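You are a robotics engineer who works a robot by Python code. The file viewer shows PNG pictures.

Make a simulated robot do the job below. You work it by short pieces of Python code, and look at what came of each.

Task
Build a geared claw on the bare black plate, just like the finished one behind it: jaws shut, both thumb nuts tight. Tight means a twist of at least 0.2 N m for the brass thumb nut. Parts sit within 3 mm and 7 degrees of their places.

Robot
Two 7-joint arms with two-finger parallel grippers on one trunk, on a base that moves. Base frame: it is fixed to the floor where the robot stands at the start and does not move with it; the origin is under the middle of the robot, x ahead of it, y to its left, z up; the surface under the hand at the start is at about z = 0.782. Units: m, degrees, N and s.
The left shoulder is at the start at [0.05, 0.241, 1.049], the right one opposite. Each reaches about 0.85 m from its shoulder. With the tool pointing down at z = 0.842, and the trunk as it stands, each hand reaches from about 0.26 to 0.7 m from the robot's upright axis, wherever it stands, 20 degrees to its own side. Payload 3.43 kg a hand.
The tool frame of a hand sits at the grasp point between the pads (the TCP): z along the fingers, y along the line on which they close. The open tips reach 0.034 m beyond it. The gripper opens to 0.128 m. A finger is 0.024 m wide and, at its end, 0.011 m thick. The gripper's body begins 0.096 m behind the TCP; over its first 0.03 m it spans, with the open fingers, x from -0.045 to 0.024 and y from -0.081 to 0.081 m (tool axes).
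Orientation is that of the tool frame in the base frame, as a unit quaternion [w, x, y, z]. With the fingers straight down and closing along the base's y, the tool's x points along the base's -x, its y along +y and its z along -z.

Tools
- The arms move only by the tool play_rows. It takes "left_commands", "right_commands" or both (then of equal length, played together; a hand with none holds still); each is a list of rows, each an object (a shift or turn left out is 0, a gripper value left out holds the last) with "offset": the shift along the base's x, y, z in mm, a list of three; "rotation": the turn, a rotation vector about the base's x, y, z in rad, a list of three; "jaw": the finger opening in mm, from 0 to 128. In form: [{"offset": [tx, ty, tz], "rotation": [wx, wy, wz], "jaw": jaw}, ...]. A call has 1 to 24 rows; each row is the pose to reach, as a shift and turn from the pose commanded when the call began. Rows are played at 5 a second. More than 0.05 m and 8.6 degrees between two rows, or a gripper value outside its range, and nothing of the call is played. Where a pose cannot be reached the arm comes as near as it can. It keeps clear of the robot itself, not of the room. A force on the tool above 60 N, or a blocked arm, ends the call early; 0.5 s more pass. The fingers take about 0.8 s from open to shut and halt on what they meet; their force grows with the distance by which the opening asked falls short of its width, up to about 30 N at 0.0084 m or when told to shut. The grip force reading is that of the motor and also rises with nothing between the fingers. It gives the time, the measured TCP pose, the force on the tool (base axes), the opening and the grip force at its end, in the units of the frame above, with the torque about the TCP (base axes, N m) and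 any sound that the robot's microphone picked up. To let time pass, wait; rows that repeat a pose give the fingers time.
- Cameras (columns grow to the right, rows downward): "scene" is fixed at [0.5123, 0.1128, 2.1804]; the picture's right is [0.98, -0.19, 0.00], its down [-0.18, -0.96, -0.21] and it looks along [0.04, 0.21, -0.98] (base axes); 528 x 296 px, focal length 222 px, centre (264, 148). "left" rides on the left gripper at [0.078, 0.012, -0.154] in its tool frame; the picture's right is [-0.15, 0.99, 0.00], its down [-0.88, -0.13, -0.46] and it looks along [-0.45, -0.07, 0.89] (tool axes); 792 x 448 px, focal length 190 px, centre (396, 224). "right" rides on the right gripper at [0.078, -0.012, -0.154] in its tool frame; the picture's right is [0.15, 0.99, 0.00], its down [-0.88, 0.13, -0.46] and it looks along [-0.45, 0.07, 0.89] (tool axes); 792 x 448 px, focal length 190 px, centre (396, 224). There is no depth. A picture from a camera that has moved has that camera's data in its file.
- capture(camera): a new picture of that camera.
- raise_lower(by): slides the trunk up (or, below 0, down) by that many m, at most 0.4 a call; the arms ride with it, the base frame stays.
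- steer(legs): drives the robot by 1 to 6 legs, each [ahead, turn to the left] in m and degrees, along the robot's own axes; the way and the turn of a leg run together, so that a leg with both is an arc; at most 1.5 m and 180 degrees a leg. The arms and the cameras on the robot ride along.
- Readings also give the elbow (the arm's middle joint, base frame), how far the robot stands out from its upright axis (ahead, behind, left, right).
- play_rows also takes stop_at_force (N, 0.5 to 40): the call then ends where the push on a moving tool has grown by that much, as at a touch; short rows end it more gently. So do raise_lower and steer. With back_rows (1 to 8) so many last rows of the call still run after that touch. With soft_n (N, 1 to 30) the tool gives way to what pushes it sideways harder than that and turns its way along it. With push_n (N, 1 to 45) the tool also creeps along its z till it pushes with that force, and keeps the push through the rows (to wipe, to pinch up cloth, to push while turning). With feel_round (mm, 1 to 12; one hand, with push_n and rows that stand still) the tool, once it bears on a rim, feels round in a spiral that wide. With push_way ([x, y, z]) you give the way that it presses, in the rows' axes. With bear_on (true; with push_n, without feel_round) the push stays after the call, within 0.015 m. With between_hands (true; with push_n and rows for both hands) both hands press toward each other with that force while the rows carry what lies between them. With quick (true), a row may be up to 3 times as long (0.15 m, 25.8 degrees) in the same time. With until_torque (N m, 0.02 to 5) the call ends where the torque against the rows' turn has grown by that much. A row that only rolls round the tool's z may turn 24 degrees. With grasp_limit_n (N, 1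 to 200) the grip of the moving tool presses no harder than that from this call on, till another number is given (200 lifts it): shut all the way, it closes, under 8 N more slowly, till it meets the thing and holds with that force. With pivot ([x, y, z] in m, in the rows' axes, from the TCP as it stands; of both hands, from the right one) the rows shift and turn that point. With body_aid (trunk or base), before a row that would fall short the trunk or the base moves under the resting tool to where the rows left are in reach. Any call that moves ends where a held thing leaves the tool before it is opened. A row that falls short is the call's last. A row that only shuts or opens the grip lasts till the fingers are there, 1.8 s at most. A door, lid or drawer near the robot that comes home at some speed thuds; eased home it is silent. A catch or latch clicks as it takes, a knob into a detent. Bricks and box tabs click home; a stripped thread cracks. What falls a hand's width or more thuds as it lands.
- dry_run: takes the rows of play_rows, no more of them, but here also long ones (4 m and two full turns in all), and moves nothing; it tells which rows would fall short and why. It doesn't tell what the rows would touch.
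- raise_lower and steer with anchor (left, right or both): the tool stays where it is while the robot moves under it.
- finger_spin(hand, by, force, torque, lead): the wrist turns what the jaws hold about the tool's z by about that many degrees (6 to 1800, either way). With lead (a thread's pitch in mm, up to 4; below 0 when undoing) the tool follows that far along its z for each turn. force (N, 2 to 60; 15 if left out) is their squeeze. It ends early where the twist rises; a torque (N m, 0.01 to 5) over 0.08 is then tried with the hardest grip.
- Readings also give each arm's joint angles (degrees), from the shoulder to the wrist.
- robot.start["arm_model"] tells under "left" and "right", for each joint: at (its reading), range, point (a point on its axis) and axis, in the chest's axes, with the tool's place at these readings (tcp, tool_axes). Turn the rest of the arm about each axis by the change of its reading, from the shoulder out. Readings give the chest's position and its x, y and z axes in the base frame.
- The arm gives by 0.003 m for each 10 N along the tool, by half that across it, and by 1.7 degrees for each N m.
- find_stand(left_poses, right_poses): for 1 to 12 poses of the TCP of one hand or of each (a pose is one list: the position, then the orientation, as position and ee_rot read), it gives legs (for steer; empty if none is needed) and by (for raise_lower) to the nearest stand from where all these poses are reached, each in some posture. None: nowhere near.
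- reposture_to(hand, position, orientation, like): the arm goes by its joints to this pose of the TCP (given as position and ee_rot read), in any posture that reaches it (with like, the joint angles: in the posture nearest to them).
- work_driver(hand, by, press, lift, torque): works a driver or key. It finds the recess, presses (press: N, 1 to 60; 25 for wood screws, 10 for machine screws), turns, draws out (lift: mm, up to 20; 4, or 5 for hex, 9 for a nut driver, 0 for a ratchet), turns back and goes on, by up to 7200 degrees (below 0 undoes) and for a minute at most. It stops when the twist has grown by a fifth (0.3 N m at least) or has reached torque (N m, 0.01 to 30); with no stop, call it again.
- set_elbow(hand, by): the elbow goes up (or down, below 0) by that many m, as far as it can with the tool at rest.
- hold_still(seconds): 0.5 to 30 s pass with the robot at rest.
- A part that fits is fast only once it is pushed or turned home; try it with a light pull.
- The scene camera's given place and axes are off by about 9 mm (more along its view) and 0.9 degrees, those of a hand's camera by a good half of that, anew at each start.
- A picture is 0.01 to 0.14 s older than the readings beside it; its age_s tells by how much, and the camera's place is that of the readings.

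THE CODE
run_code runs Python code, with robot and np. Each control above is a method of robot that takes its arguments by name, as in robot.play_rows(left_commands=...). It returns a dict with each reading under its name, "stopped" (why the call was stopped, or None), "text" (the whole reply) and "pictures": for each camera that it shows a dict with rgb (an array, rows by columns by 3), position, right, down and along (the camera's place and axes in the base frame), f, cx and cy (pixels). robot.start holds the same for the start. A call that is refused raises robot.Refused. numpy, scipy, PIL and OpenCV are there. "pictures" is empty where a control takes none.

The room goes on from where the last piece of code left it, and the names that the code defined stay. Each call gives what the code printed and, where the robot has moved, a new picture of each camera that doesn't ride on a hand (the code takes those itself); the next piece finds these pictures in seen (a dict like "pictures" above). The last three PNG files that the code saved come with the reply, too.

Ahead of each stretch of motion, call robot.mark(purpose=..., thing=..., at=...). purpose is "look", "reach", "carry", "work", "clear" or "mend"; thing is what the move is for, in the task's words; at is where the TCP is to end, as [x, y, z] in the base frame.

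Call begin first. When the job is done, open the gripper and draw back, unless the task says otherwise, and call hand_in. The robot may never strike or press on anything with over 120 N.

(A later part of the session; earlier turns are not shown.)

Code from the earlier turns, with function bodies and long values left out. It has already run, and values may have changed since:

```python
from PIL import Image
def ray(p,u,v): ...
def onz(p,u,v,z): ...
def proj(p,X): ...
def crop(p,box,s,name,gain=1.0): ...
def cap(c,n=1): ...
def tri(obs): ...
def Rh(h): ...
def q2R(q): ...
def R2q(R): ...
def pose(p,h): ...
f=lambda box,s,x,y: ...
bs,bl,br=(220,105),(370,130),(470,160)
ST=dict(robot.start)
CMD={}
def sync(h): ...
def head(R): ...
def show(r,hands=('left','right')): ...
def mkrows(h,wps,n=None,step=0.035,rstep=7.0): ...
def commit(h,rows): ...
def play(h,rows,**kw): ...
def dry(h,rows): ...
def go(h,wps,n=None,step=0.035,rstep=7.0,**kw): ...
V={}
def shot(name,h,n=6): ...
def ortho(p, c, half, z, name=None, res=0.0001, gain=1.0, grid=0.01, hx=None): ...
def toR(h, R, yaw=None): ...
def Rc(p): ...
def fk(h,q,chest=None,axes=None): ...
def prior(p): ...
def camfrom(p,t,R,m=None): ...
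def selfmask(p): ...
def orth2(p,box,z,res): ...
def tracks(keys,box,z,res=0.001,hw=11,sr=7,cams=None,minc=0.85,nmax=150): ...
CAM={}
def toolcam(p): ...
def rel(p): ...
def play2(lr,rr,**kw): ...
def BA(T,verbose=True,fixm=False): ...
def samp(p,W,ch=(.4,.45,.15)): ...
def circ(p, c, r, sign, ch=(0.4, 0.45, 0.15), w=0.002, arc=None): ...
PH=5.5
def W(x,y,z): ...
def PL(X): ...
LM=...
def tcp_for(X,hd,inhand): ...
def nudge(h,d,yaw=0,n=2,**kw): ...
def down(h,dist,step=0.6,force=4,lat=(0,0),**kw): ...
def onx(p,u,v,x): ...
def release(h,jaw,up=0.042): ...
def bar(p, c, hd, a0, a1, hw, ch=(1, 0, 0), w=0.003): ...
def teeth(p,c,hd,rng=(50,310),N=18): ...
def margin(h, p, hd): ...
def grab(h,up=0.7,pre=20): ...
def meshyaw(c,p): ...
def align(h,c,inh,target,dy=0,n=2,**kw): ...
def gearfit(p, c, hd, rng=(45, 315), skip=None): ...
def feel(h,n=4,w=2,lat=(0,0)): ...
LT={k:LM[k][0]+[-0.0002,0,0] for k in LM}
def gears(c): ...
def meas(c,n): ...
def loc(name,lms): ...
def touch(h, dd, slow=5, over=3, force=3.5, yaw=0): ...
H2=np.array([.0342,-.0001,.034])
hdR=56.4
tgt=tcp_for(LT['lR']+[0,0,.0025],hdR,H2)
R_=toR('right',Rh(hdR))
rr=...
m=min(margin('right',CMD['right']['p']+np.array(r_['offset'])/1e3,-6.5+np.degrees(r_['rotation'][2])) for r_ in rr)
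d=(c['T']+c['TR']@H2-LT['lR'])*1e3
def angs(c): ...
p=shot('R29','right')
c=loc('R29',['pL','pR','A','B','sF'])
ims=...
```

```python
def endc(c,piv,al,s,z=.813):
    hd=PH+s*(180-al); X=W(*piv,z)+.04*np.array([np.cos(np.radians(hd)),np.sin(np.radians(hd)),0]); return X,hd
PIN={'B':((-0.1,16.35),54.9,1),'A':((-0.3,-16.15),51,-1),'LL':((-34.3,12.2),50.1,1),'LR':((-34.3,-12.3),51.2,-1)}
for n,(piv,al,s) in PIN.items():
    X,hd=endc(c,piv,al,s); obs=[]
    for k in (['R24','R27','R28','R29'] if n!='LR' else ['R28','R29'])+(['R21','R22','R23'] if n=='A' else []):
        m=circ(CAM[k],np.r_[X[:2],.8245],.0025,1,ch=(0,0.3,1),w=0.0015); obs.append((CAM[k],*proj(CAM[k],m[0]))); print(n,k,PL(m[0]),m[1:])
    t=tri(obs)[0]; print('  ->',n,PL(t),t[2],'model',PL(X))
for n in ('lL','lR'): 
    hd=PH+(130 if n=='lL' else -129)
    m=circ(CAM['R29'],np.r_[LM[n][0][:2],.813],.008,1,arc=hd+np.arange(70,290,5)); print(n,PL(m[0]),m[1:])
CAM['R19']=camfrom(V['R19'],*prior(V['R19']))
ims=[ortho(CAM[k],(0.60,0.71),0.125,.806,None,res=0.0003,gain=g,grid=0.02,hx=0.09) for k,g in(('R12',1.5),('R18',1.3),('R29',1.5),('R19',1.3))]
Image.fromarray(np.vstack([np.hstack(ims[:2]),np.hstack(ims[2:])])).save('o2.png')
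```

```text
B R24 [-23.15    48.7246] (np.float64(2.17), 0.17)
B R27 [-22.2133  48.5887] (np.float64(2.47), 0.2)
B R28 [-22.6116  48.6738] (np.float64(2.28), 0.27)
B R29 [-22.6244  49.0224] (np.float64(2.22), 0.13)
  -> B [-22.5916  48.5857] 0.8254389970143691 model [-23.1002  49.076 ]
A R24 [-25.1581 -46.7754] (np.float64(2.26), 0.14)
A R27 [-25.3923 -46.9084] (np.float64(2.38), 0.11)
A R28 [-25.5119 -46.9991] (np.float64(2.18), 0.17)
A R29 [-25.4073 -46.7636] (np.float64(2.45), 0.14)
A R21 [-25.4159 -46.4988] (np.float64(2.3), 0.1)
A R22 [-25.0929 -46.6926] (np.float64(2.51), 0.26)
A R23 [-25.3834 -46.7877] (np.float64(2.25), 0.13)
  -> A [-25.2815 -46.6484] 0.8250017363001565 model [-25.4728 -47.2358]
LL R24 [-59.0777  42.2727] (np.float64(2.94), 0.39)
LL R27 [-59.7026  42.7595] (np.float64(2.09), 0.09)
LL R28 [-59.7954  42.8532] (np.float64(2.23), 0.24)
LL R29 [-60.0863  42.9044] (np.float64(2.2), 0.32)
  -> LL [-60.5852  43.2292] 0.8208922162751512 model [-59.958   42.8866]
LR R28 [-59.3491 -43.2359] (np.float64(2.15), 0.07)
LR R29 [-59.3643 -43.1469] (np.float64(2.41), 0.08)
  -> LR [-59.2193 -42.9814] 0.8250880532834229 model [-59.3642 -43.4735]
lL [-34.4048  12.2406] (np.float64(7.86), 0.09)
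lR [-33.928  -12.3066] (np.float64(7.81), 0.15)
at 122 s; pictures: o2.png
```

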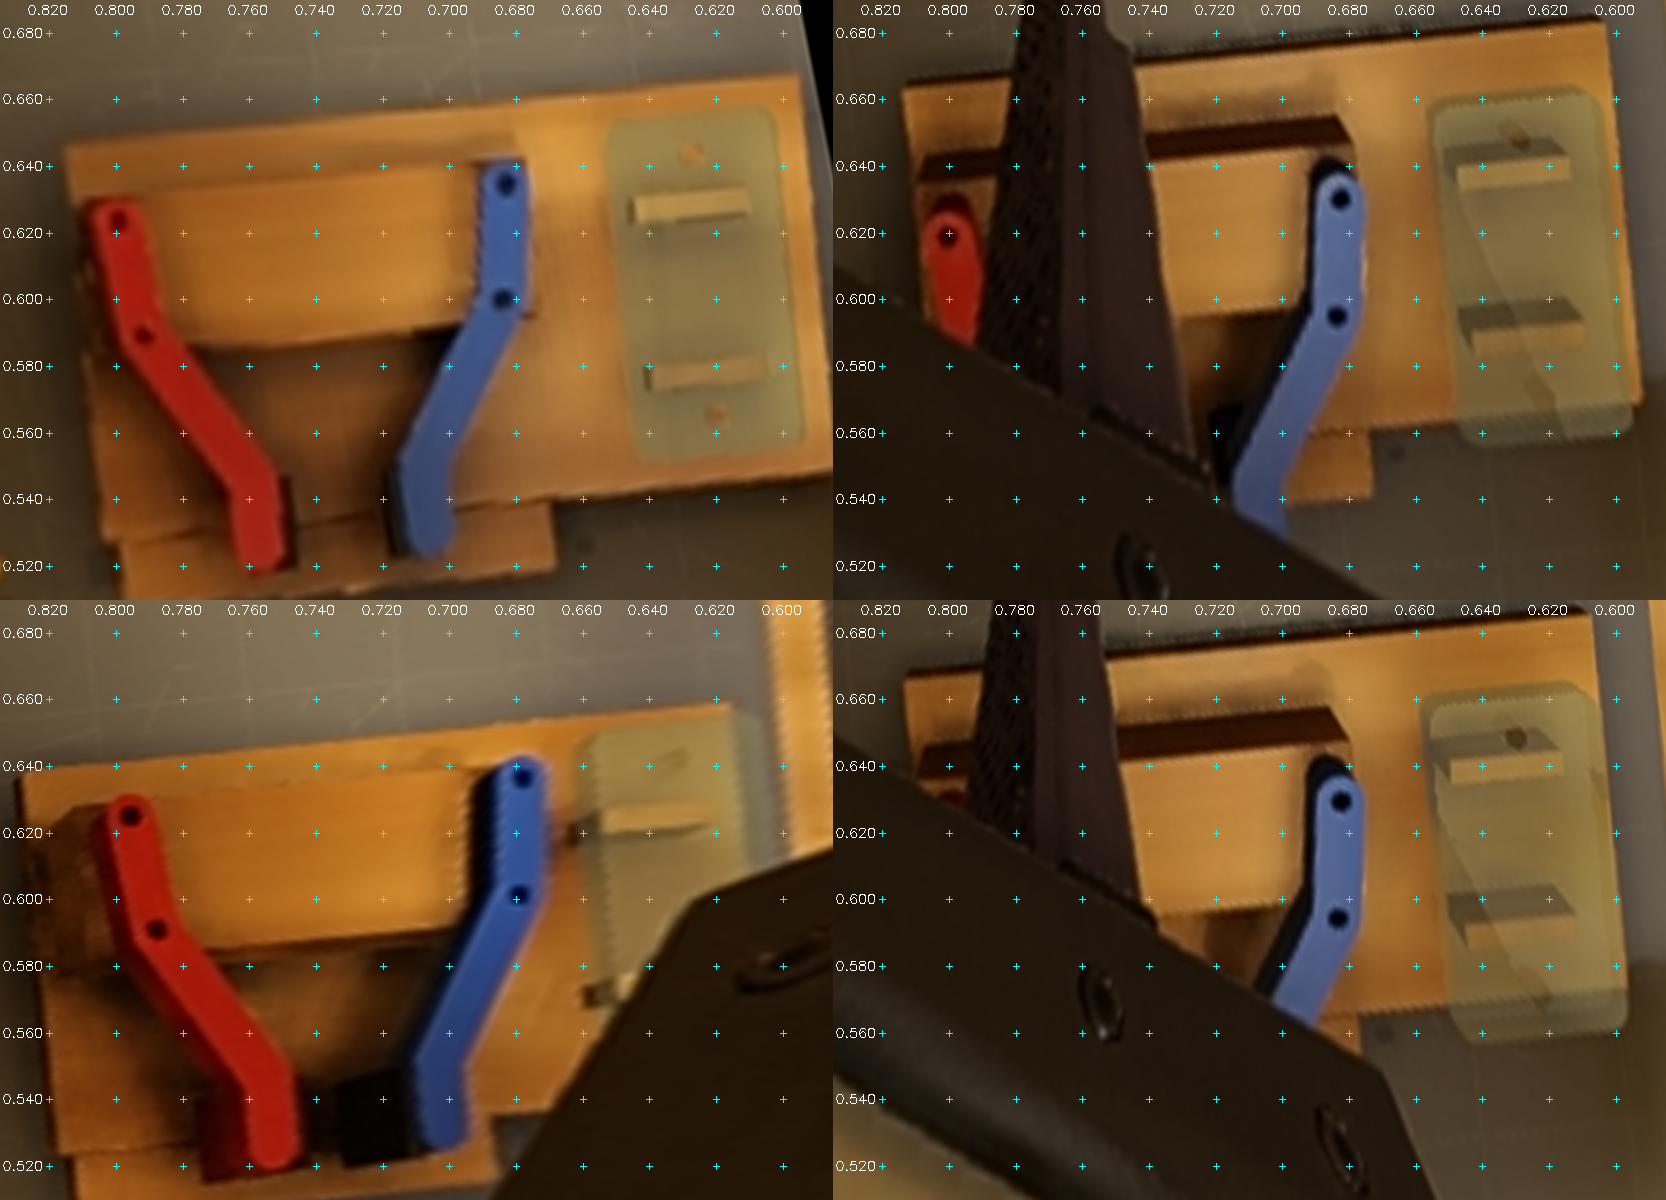

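```python
JH={}
for n,X,ks,ch in [('b1',(.6335,.6845,.811),['R12','R18','R19','R29'],(0,0,1)),('b2',(.599,.6855,.811),['R12','R18','R19','R29'],(0,0,1)),('r1',(.6225,.799,.811),['R12','R18','R27','R29'],(1,0,0)),('r2',(.589,.7915,.811),['R12','R27','R29'],(1,0,0))]:
    JH[n],e_=tri([(CAM[k],*proj(CAM[k],circ(CAM[k],X,.003,-1,ch=ch,w=.0018)[0])) for k in ks]); print(n,JH[n],np.ravel(e_))
print(np.linalg.norm(JH['b1']-JH['b2']),np.linalg.norm(JH['r1']-JH['r2']))
uB=np.array([np.cos(np.radians(135.7)),np.sin(np.radians(135.7)),0]); nB=np.array([uB[1],-uB[0],0])
PB=lambda n_,z: W(-0.1,16.35,z)+uB*.053+nB*n_/1e3
robot.mark(purpose='mend',thing='left gear arm, back parallel to its link',at=[float(x) for x in PB(19,.8425)])
R_=toR('right',Rh(45.7))
go('right',[(PB(27,.872),R_,None),(PB(27,.8425),R_,None)],n=9)
p=shot('R30','right'); crop(p,(330,140,470,260),9,'z.png',1.6)
c=loc('R30',['pL','pR','A','B','sF']); angs(c); print('n',(c['T']+c['TR']@[0,0,.032]-PB(0,0))@nB*1e3)
```

```text
b1 [0.6334 0.6841 0.8102] [ 0.   0.2  0.1  0.1  0.6 -0.  -0.1 -0.3]
b2 [0.5992 0.6852 0.8104] [ 0.1  0.2  0.2 -0.1  0.5  0.1  0.  -0.3]
r1 [0.6223 0.7993 0.8103] [ 0.1  0.1  0.4 -0.   0.3 -0.1  0.  -0.2]
r2 [0.5886 0.7915 0.8104] [-0.  -0.   0.2  0.1 -0.2 -0.1]
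0.03417804354134118 0.03458845968267086
t 123.9 stopped: None
right p [0.4726, 1.0201, 0.8416] cmd [0.4724 1.0207 0.8425] head 45.8 z [-0.0037 -0.0016 -1.    ] F [0.0, 0.4, 0.0] T [-0.02, 0.02, -0.01] w 0.0167 gf 0.1 
   q [81.8, 14.7, -104.6, 82.3, -95.8, 72.6, 51.1] elbow [0.4878, 0.735, 1.1709]
   right joints allow a turn about the tool's z of : [120.0, -220.0]
   stops so far : 2
R30 campos [0.5191 1.0851 0.9963] spread [0. 0. 0.]
R30 [('pL', array([0.03, 0.5 ])), ('pR', array([0.04, 0.21])), ('A', array([-0.26, -0.69])), ('B', array([ 0.16, -0.7 ])), ('sF', array([-0.01,  0.94]))] 
  dt [-0.26 -0.44 -0.17] T [0.4725 1.0198 0.8416] T-cmd [ 0.1  -0.89 -0.9 ] head 45.87 [-0.0028 -0.0021]
alpha by teeth: A 49.64 B 56.30
n 26.32158306724572
at 124 s; pictures: scene, z.png
```

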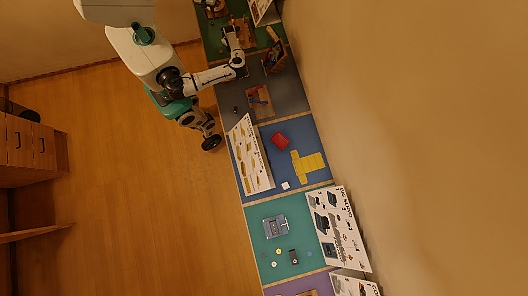

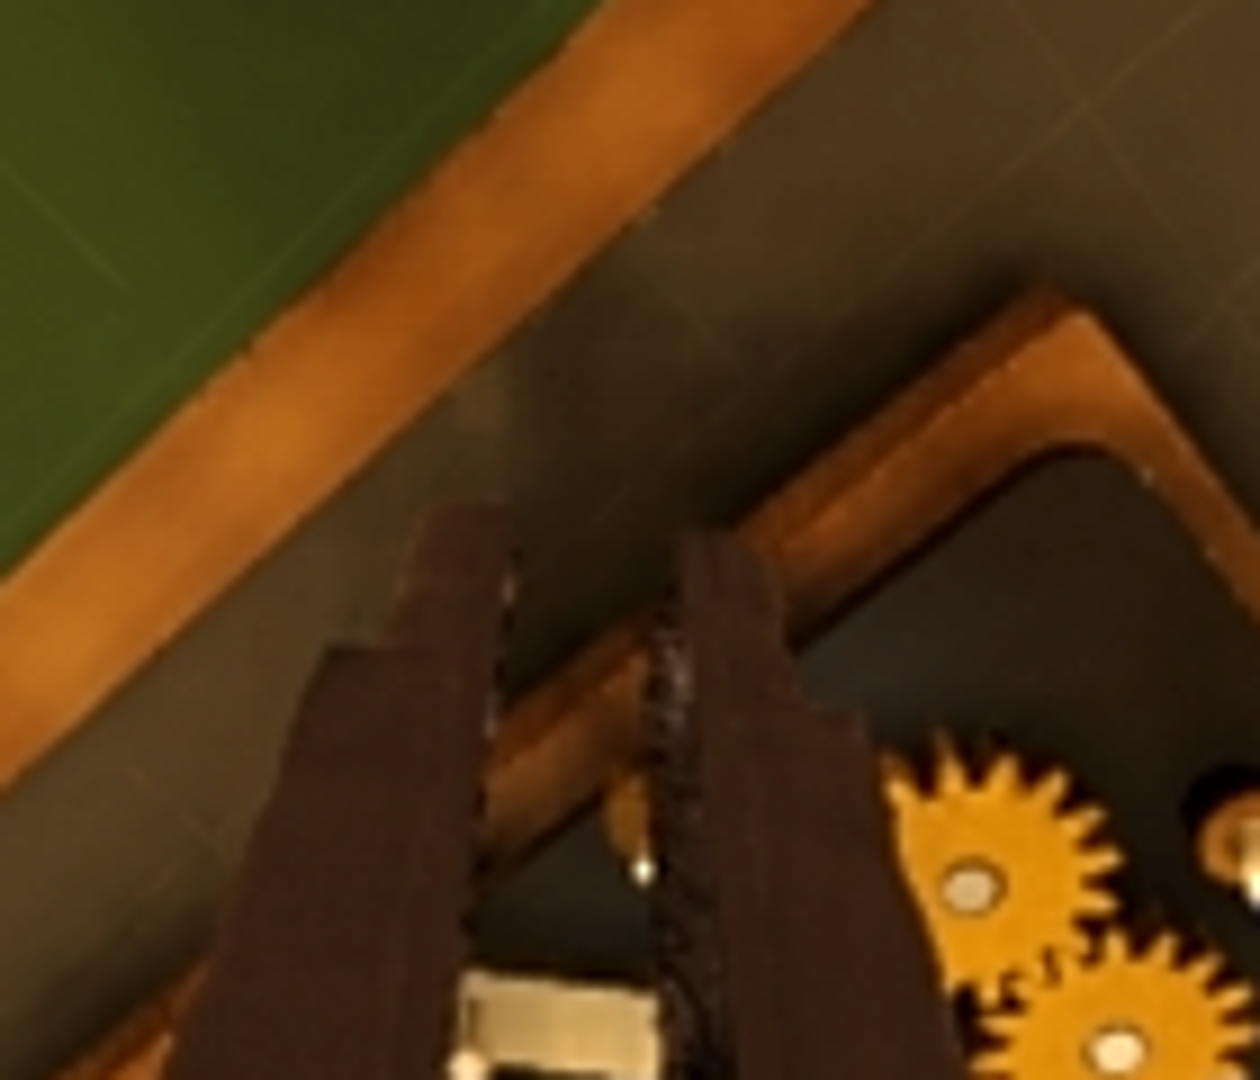

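```python
def phs(c): return teeth(c,W(-0.1,16.35,.813),131,rng=(180,292.5),N=16)[0],teeth(c,W(-0.3,-16.15,.813),-123.5,rng=(67.5,180),N=16)[0]
c=loc('R30',['pL','pR']); ph0=phs(c); print(ph0)
play('right',[dict(offset=[float(x) for x in -nB*s]) for s in (1.7,3.2,4.2,5.0,5.7,6.4)])
p=shot('R31','right'); crop(p,(330,140,470,260),9,'z.png',1.6)
c=loc('R31',['pL','pR']); print(phs(c)); print('n',(c['T']+c['TR']@[0,0,.032]-PB(0,0))@nB*1e3)
```

```text
R30 [('pL', array([-0.  ,  0.15])), ('pR', array([ 0.01, -0.15]))] 
  dt [-0.29 -0.77 -0.13] T [0.4725 1.0195 0.8416] T-cmd [ 0.07 -1.22 -0.86] head 45.87 [-0.0028 -0.0021]
(np.float64(2.53), np.float64(2.99))
t 125.2 stopped: None
right p [0.4694, 1.017, 0.8434] cmd [0.4679 1.0161 0.8425] head 45.8 z [-0.0026  0.0011 -1.    ] F [0.0, -0.4, 0.5] T [-0.01, 0.0, 0.01] w 0.0167 gf 0.2 
   q [81.9, 15.3, -104.8, 83.9, -96.2, 72.4, 52.2] elbow [0.4903, 0.7324, 1.1705]
   right joints allow a turn about the tool's z of : [120.0, -220.0]
   stops so far : 2
R31 campos [0.5153 1.0797 0.9971] spread [0. 0. 0.]
R31 [('pL', array([-0.01,  0.13])), ('pR', array([ 0.03, -0.15]))] 
  dt [-0.61  0.06 -0.3 ] T [0.4685 1.0165 0.8424] T-cmd [ 0.61  0.38 -0.11] head 45.84 [-0.0016  0.0005]
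(np.float64(3.21), np.float64(2.49))
n 21.27371562677118
at 125 s; pictures: scene, z.png
```

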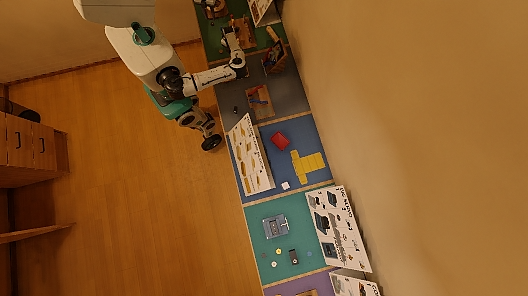

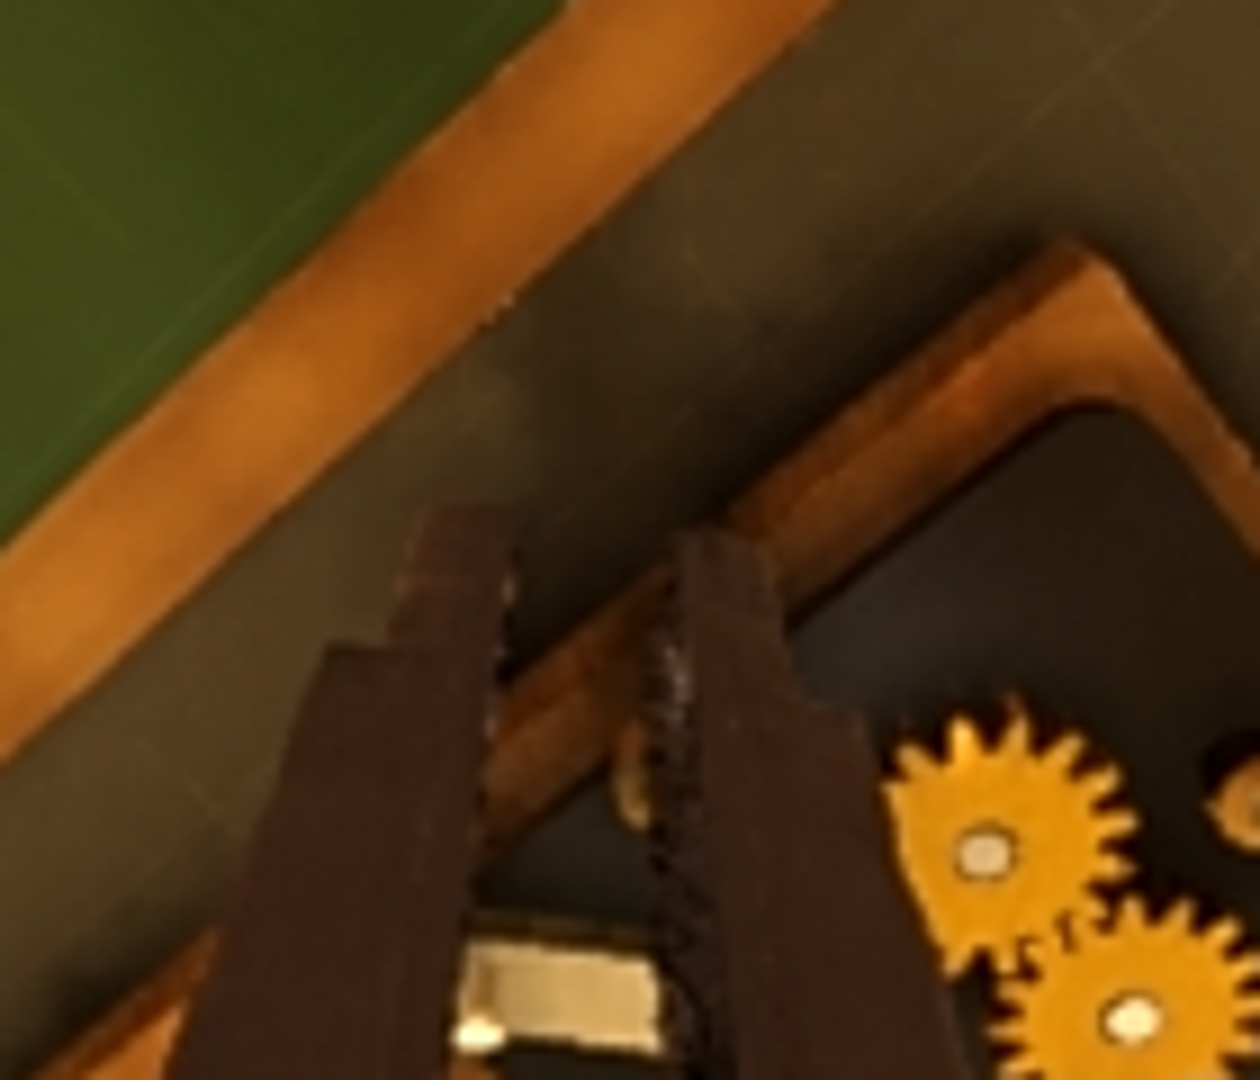

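```python
play('right',[dict(offset=[float(x) for x in -nB*s]) for s in (0.7,1.4,2.0,2.5)])
p=shot('R32','right'); crop(p,(330,140,470,260),9,'z.png',1.6)
c=loc('R32',['pL','pR']); print(phs(c)); print('n',(c['T']+c['TR']@[0,0,.032]-PB(0,0))@nB*1e3)
ims=[ortho(CAM[k],(0.47,0.975),0.04,.813,None,res=0.0001,gain=2,grid=0.01,hx=0.05) for k in('R30','R32')]
Image.fromarray(np.hstack(ims)).save('o.png')
```

```text
t 126.2 stopped: None
right p [0.4652, 1.0154, 0.8412] cmd [0.4662 1.0143 0.8425] head 45.8 z [-0.0026  0.0011 -1.    ] F [-0.5, 0.5, 0.0] T [0.02, 0.03, 0.02] w 0.0167 gf 0.1 
   q [81.9, 15.6, -104.9, 84.9, -96.5, 72.4, 52.9] elbow [0.4885, 0.7284, 1.1709]
   right joints allow a turn about the tool's z of : [120.0, -220.0]
   stops so far : 2
R32 campos [0.5118 1.0791 0.997 ] spread [0. 0. 0.]
R32 [('pL', array([-0.04,  0.07])), ('pR', array([ 0.02, -0.04]))] 
  dt [ 0.52 -0.8   0.09] T [0.4659 1.0142 0.8419] T-cmd [-0.26 -0.13 -0.58] head 45.90 [-0.0026 -0.0012]
(np.float64(6.78), np.float64(3.03))
n 17.73899206058808
at 126 s; pictures: scene, z.png, o.png
```

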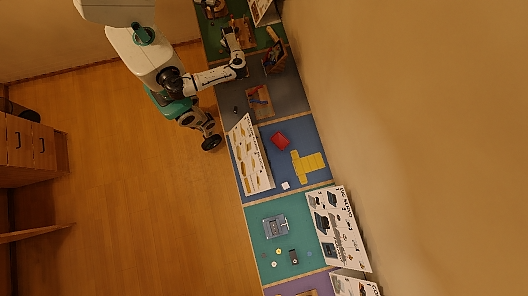

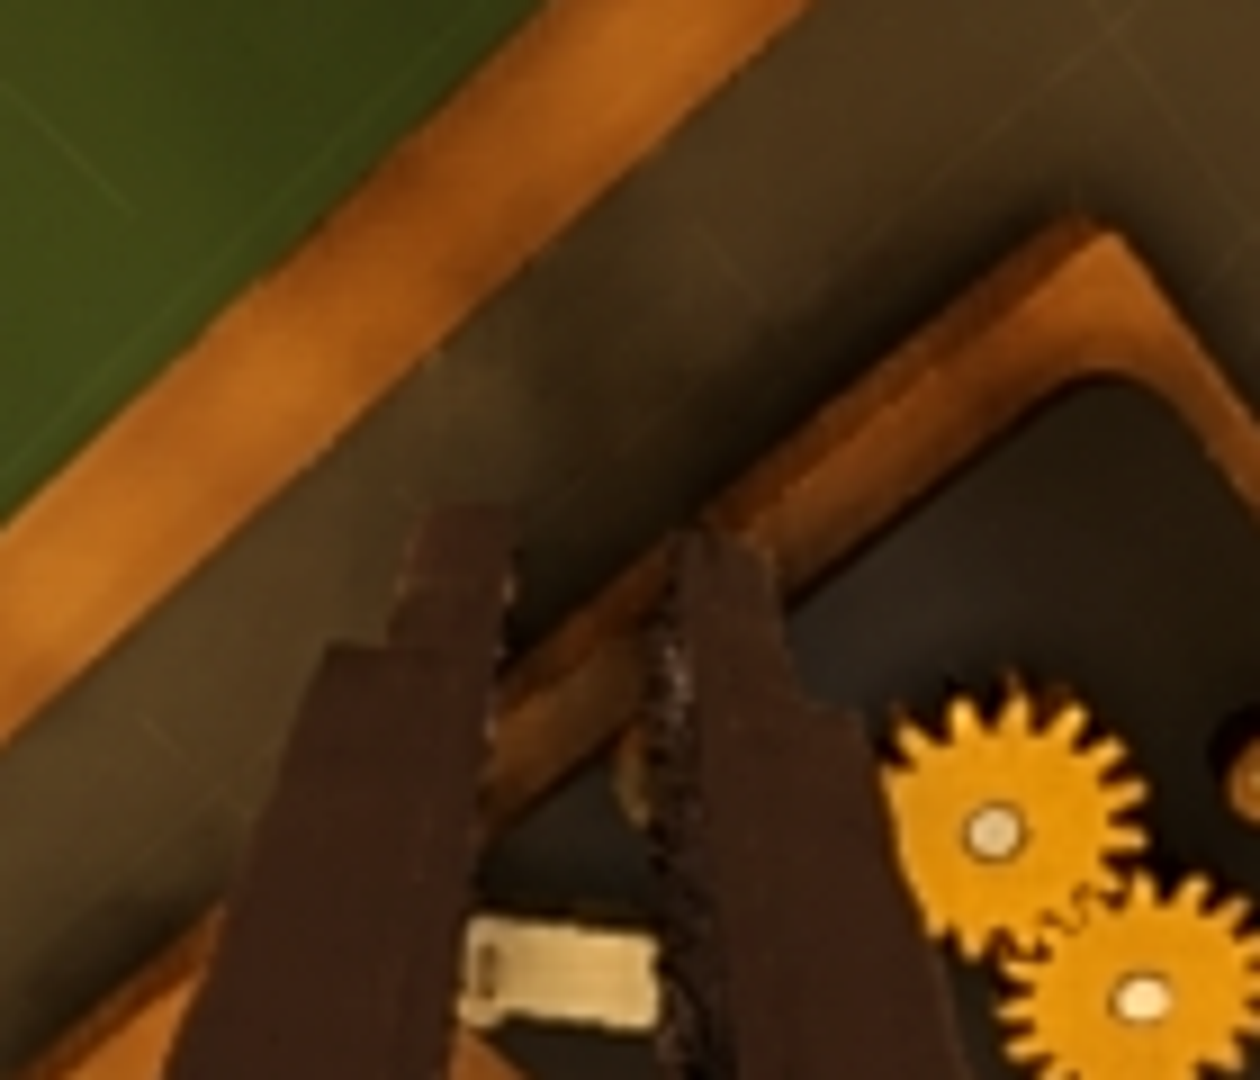

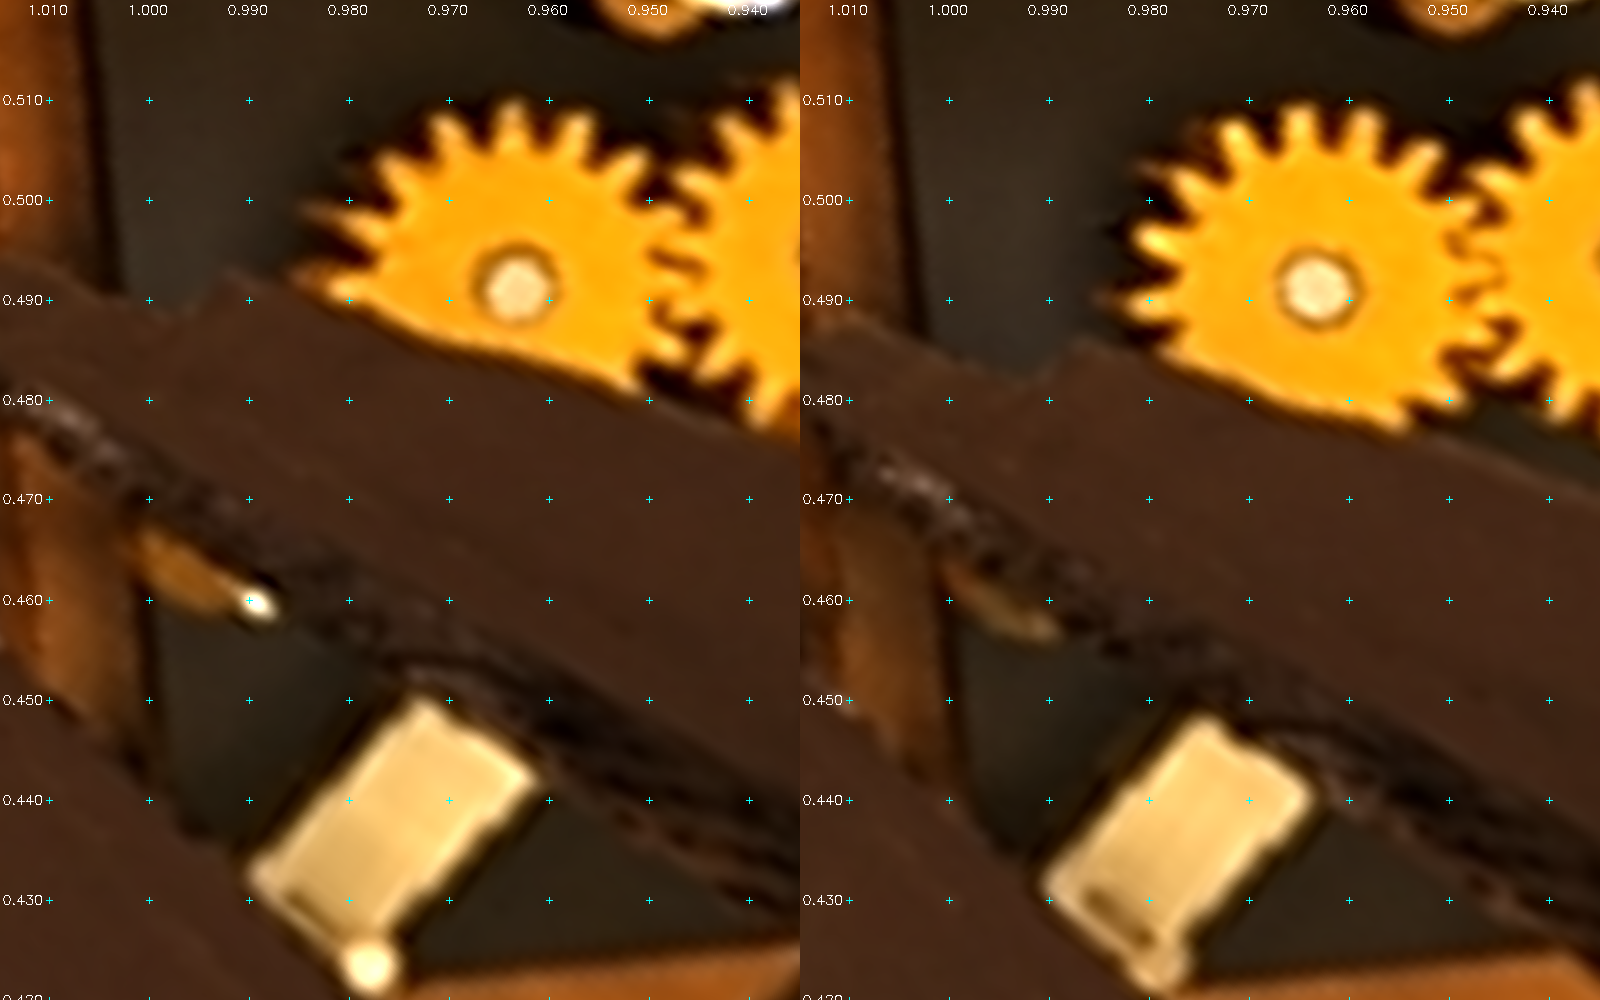

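```python
robot.mark(purpose='reach',thing='clear cover',at=[0.605,0.622,0.832])
p0=CMD['right']['p'].copy()
go('right',[(p0+nB*.005+[0,0,.006],0,None),(p0+nB*.005+[0,0,.035],0,20),([0.50,0.915,0.892],-8,40)],n=9)
p=shot('R33','right'); c=loc('R33',['pL','pR','B','sF']); ortho(c,(0.475,0.945),0.06,.813,'o.png',gain=1.6,hx=0.06); angs(c)
PP={'B':(-25.7,46.8),'LL':(-59.9,42.85),'A':(-25.3,-46.8),'LR':(-59.3,-43.1)}
def pins(c,names):
    o={}
    for n in names:
        m=circ(c,W(*PP[n],.825),.0024,1,ch=(0,0.3,1),w=0.0015); hd=PH+np.sign(PP[n][1])*130
        e=circ(c,W(*PP[n],.813),.007,1,ch=(0,1,0),arc=hd+np.arange(-90,91,5)); o[n]=PL(m[0]); print(n,'pin',PL(m[0]).round(2),m[1:],'end',PL(e[0]).round(2),e[1:])
    return o
o_=pins(c,['B','LL']); print(np.linalg.norm(o_['B']-o_['LL']))
print('B',bar(c,W(-0.1,16.35,.813),135.5,.021,.034,.007),'LL',bar(c,W(-34.3,12.2,.813),135.5,.012,.034,.007))
```

```text
t 128.5 stopped: None
right p [0.4996, 0.9156, 0.893] cmd [0.5   0.915 0.892] head 37.9 z [ 0.0044 -0.0006 -1.    ] F [-0.2, 0.6, 0.2] T [0.02, -0.04, -0.02] w 0.0387 gf 0.0 
   q [88.4, 35.4, -104.5, 102.2, -94.9, 75.3, 57.1] elbow [0.5016, 0.6275, 1.2063]
   right joints allow a turn about the tool's z of : [110.0, -230.0]
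   stops so far : 2
R33 campos [0.5513 0.972  1.0481] spread [0. 0. 0.]
R33 [('pL', array([0.1, 0.1])), ('pR', array([0.04, 0.05])), ('B', array([-0.45, -0.34])), ('sF', array([0.37, 0.19]))] 
  dt [ 0.99 -0.23 -0.12] T [0.4997 0.9149 0.8927] T-cmd [-0.3  -0.06  0.67] head 37.95 [ 0.0053 -0.0001]
alpha by teeth: A 50.94 B 50.15
B pin [-25.81  46.25] (np.float64(2.59), 0.07) end [-26.32  46.46] (np.float64(6.59), 0.36)
LL pin [-59.71  42.8 ] (np.float64(2.3), 0.1) end [-59.22  41.77] (np.float64(7.69), 0.69)
34.07489197626662
B {'hd_via_centre': np.float64(136.96), 'hd_edges': np.float64(135.98), 'width': np.float64(13.94)} LL {'hd_via_centre': np.float64(136.35), 'hd_edges': np.float64(136.11), 'width': np.float64(13.94)}
at 128 s; pictures: scene, o.png
```

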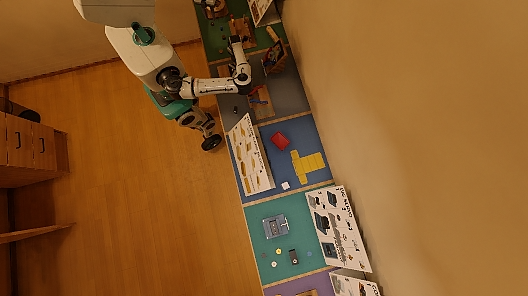

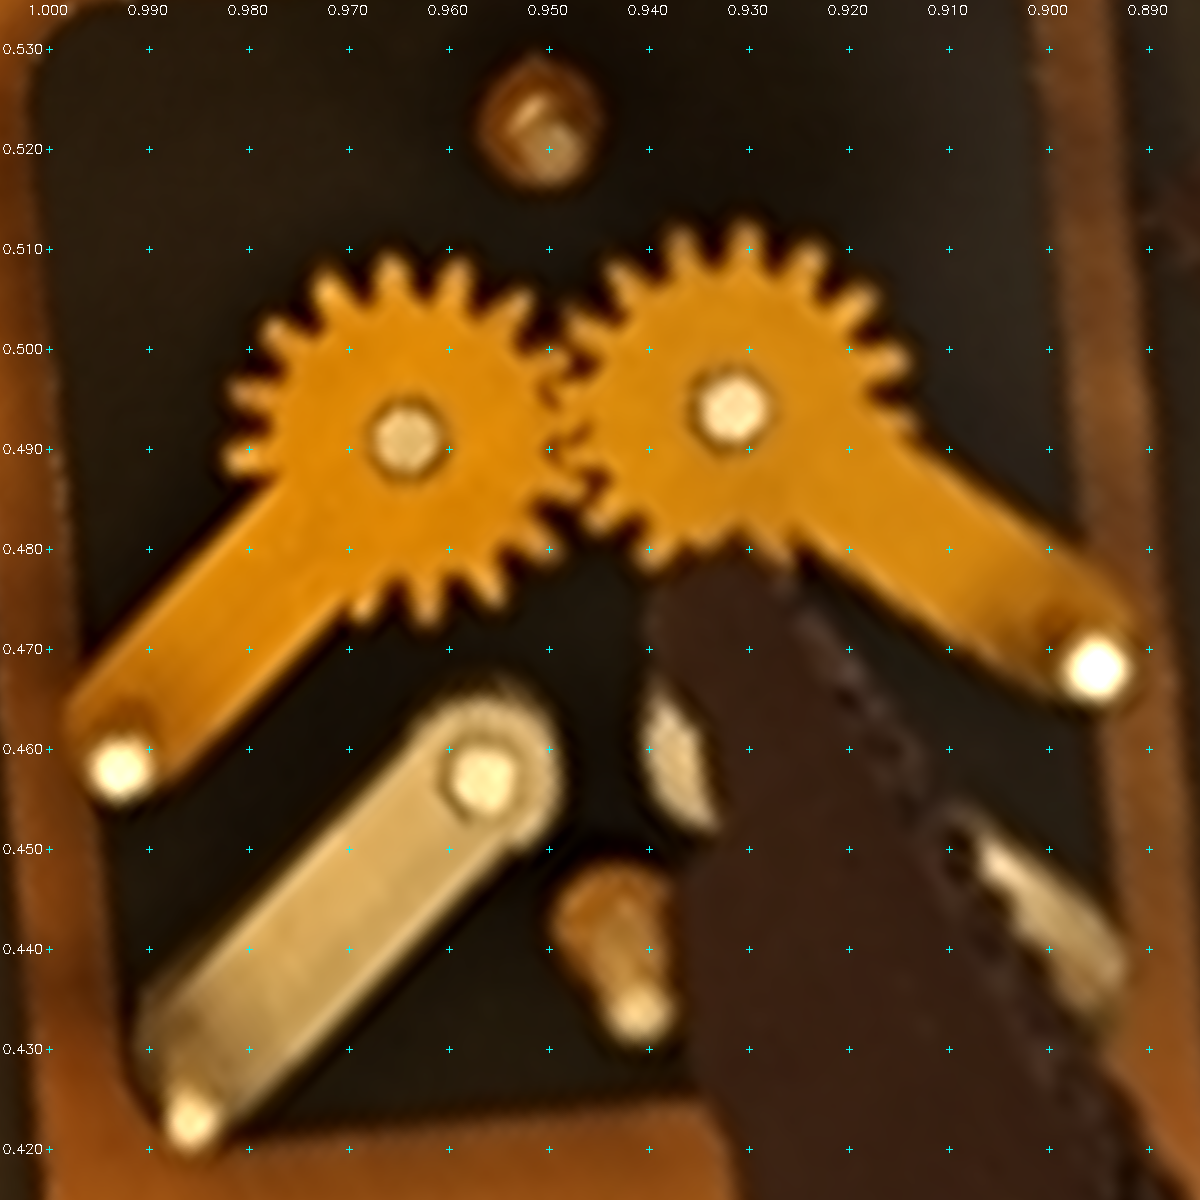

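```python
PP['B']=(-25.85,46.35)
def signclear(h='right'):
    P_,_=fk(h,ST[h+'_joint angles'],ST['chest position'],ST['chest axes'])
    a=np.linspace([0.5033,0.5412,1.047],[0.545,0.12,1.047],60); arm=np.r_[np.linspace(P_[1],P_[3],30),np.linspace(P_[3],P_[5],30),np.linspace(P_[5],P_[7],20)]
    return np.linalg.norm(arm[:,None]-a[None],axis=2).min()
rr=mkrows('right',[([0.575,0.76,0.895],-18,56),([0.605,0.622,0.872],toR('right',Rh(PH)),64)],n=11)
if dry('right',rr).startswith('every'):
    play('right',rr); print('sign',signclear())
    p=shot('R34','right',n=12); crop(p,(0,0,792,448),2,'r.png',1.3); c=CAM['R34']=camfrom(p,*prior(p))
    ims=[ortho(CAM[k],(0.605,0.623),0.035,.802,None,res=0.000125,gain=g,grid=0.01,hx=0.065) for k,g in(('R34',1.3),('R12',1.5),('R19',1.3))]
    Image.fromarray(np.hstack(ims)).save('o.png')
```

```text
dry: every row is in reach
t 131.0 stopped: None
right p [0.6046, 0.6222, 0.8713] cmd [0.605 0.622 0.872] head 5.4 z [-0.0002  0.004  -1.    ] F [0.2, -0.5, 0.0] T [0.0, 0.0, 0.02] w 0.0639 gf 0.1 
   q [86.7, 78.1, -106.7, 98.8, -93.8, 70.3, 43.5] elbow [0.4057, 0.4208, 1.2112]
   right joints allow a turn about the tool's z of : [120.0, -210.0]
   stops so far : 2
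sign 0.101164545581545
R34 campos [0.682  0.6406 1.026 ] spread [0. 0. 0.]
at 131 s; pictures: scene, r.png, o.png
```

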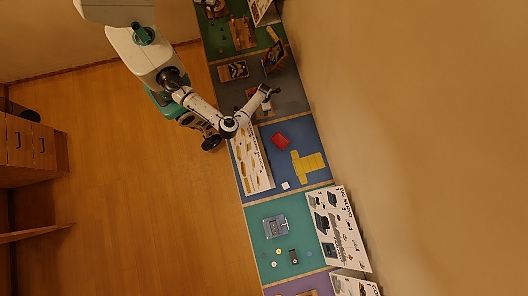

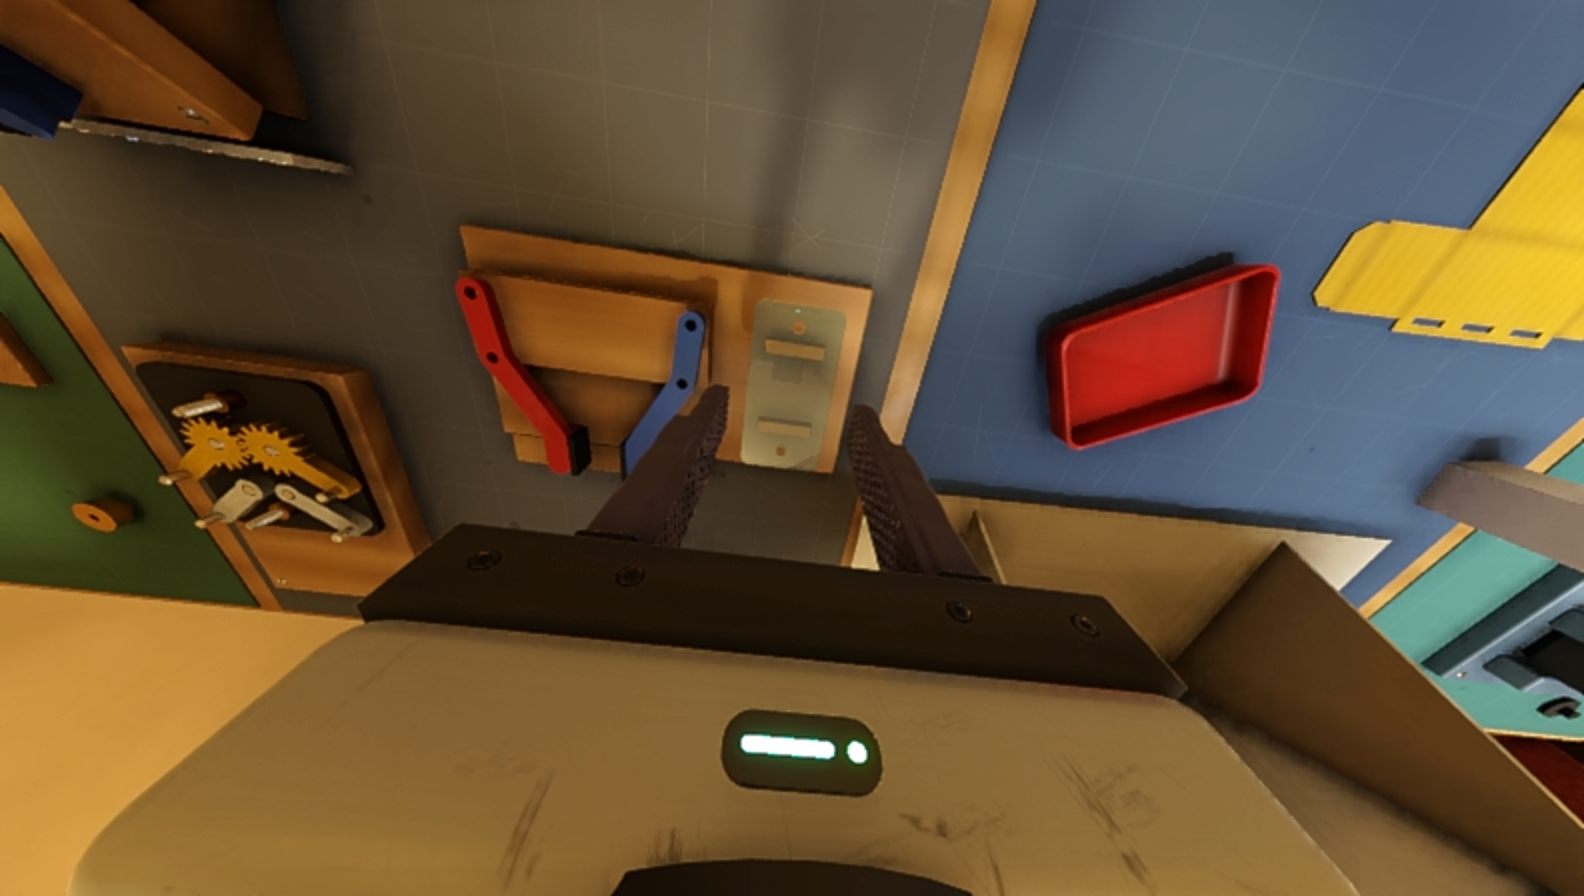

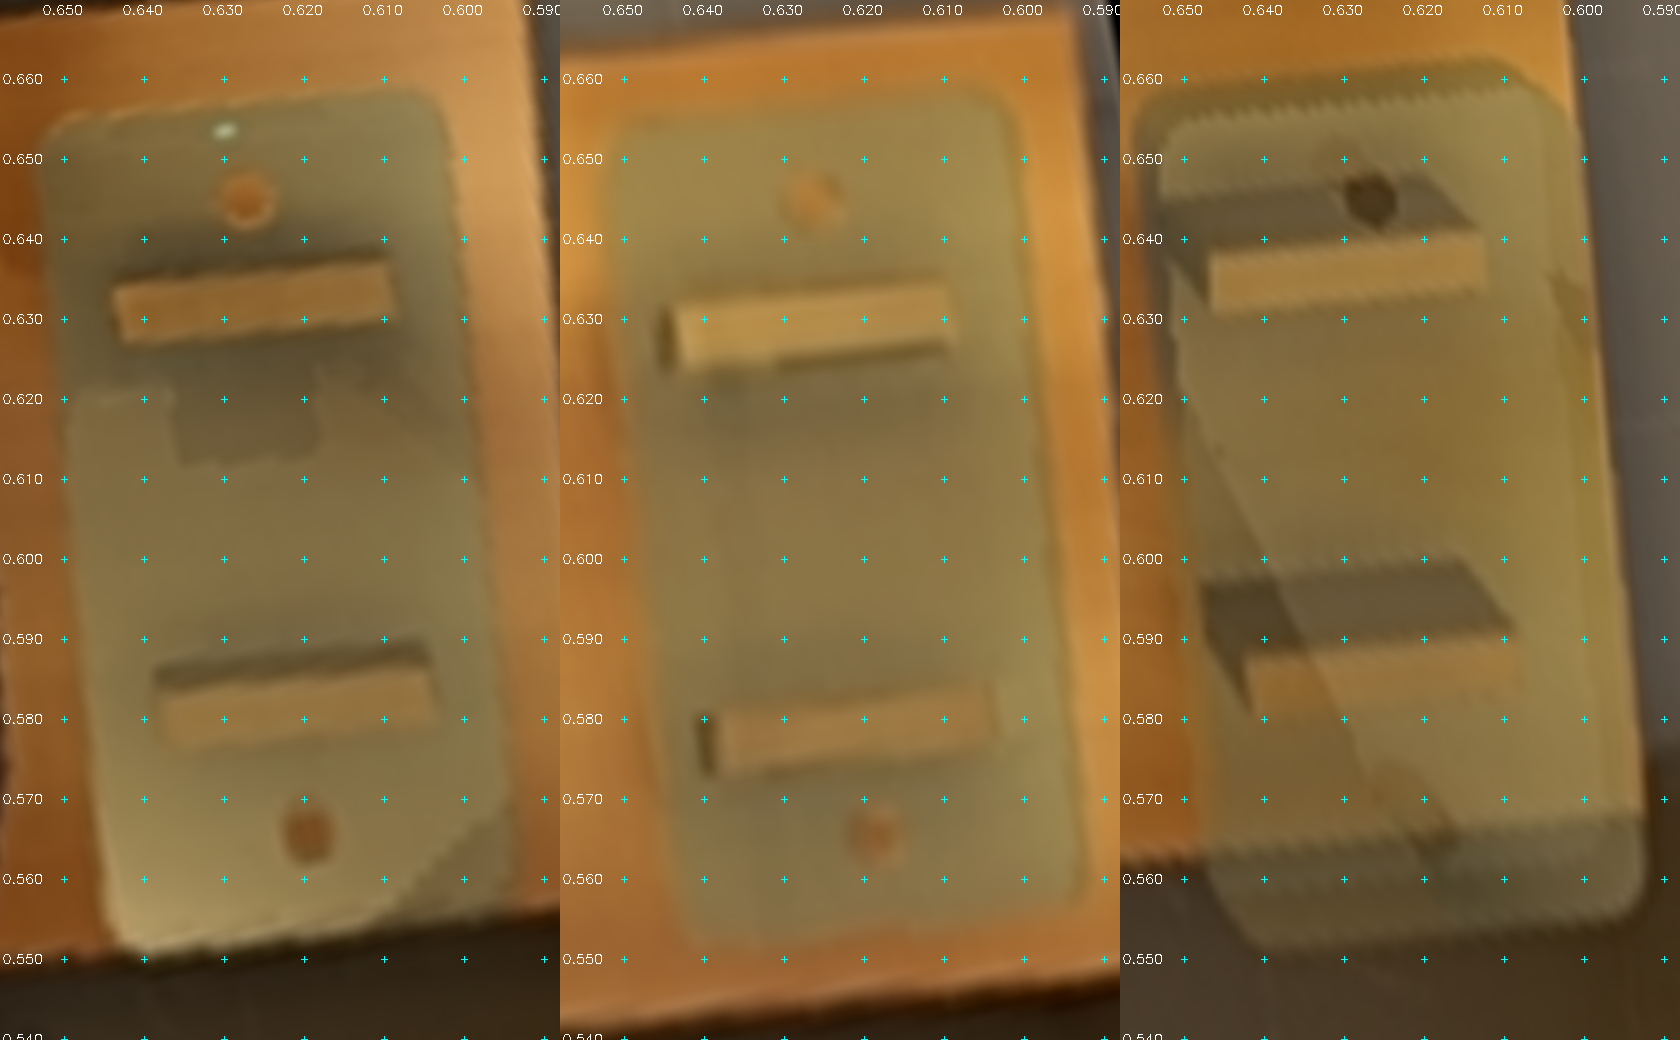

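```python
c=CAM['R34']; chc=(1,-0.8,-0.8)
k1=circ(c,(.6447,.6273,.802),.0035,1,ch=chc); k2=circ(c,(.5652,.6196,.802),.0035,1,ch=chc); print(k1,k2,np.linalg.norm(k1[0]-k2[0]))
tg=np.array([.605,.6235,.8305]); dd=tg-c['T']; print(dd)
go('right',[(CMD['right']['p']+dd,0,None)],n=6); print('sign',signclear())
p=shot('R35','right'); print(prior(p)[0])
dz=(0.8305-prior(p)[0][2])*1e3
play('right',[dict(offset=[0,0,float(dz*.7)],jaw=57),dict(offset=[0,0,float(dz*.7)],jaw=0)])
p=shot('R36','right',n=12); crop(p,(330,140,470,270),9,'z.png',1.3); t36=prior(p)[0]; print(t36)
tc=toolcam(p); zt=t36[2]-.802
print(circ(tc,(.04,0,zt),.0035,1,ch=chc),circ(tc,(-.04,0,zt),.0035,1,ch=chc))
```

```text
(array([0.6455, 0.6274, 0.802 ]), np.float64(2.9), 0.08) (array([0.5654, 0.6194, 0.802 ]), np.float64(3.19), 0.14) 0.0804500768250325
[-0.      0.0013 -0.0409]
t 132.7 stopped: None
right p [0.6052, 0.6241, 0.8304] cmd [0.605  0.6233 0.8311] head 5.5 z [ 0.  0. -1.] F [-0.6, 0.1, 0.5] T [0.03, 0.0, -0.02] w 0.0639 gf 0.1 
   q [81.7, 75.1, -108.2, 95.5, -95.1, 64.1, 43.9] elbow [0.4137, 0.4316, 1.1973]
   right joints allow a turn about the tool's z of : [120.0, -210.0]
   stops so far : 2
sign 0.07635268469024577
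R35 campos [0.6809 0.6425 0.9858] spread [0. 0. 0.]
[0.6049 0.6238 0.8309]
t 134.1 stopped: None
right p [0.6052, 0.624, 0.8303] cmd [0.605  0.6233 0.8309] head 5.5 z [ 0.  0. -1.] F [-0.1, 1.1, -0.5] T [-0.03, 0.01, 0.01] w 0.0509 gf 30.1 
   q [81.7, 75.1, -108.2, 95.5, -95.1, 64.1, 43.9] elbow [0.4137, 0.4316, 1.1973]
   right joints allow a turn about the tool's z of : [120.0, -210.0]
   stops so far : 2
R36 campos [0.6809 0.6425 0.9857] spread [0. 0. 0.]
[0.6049 0.6238 0.8308]
(array([ 0.0406, -0.0004,  0.0288]), np.float64(3.08), 0.08) (array([-0.0388, -0.0004,  0.0288]), np.float64(2.72), 0.14)
at 134 s; pictures: scene, z.png
```

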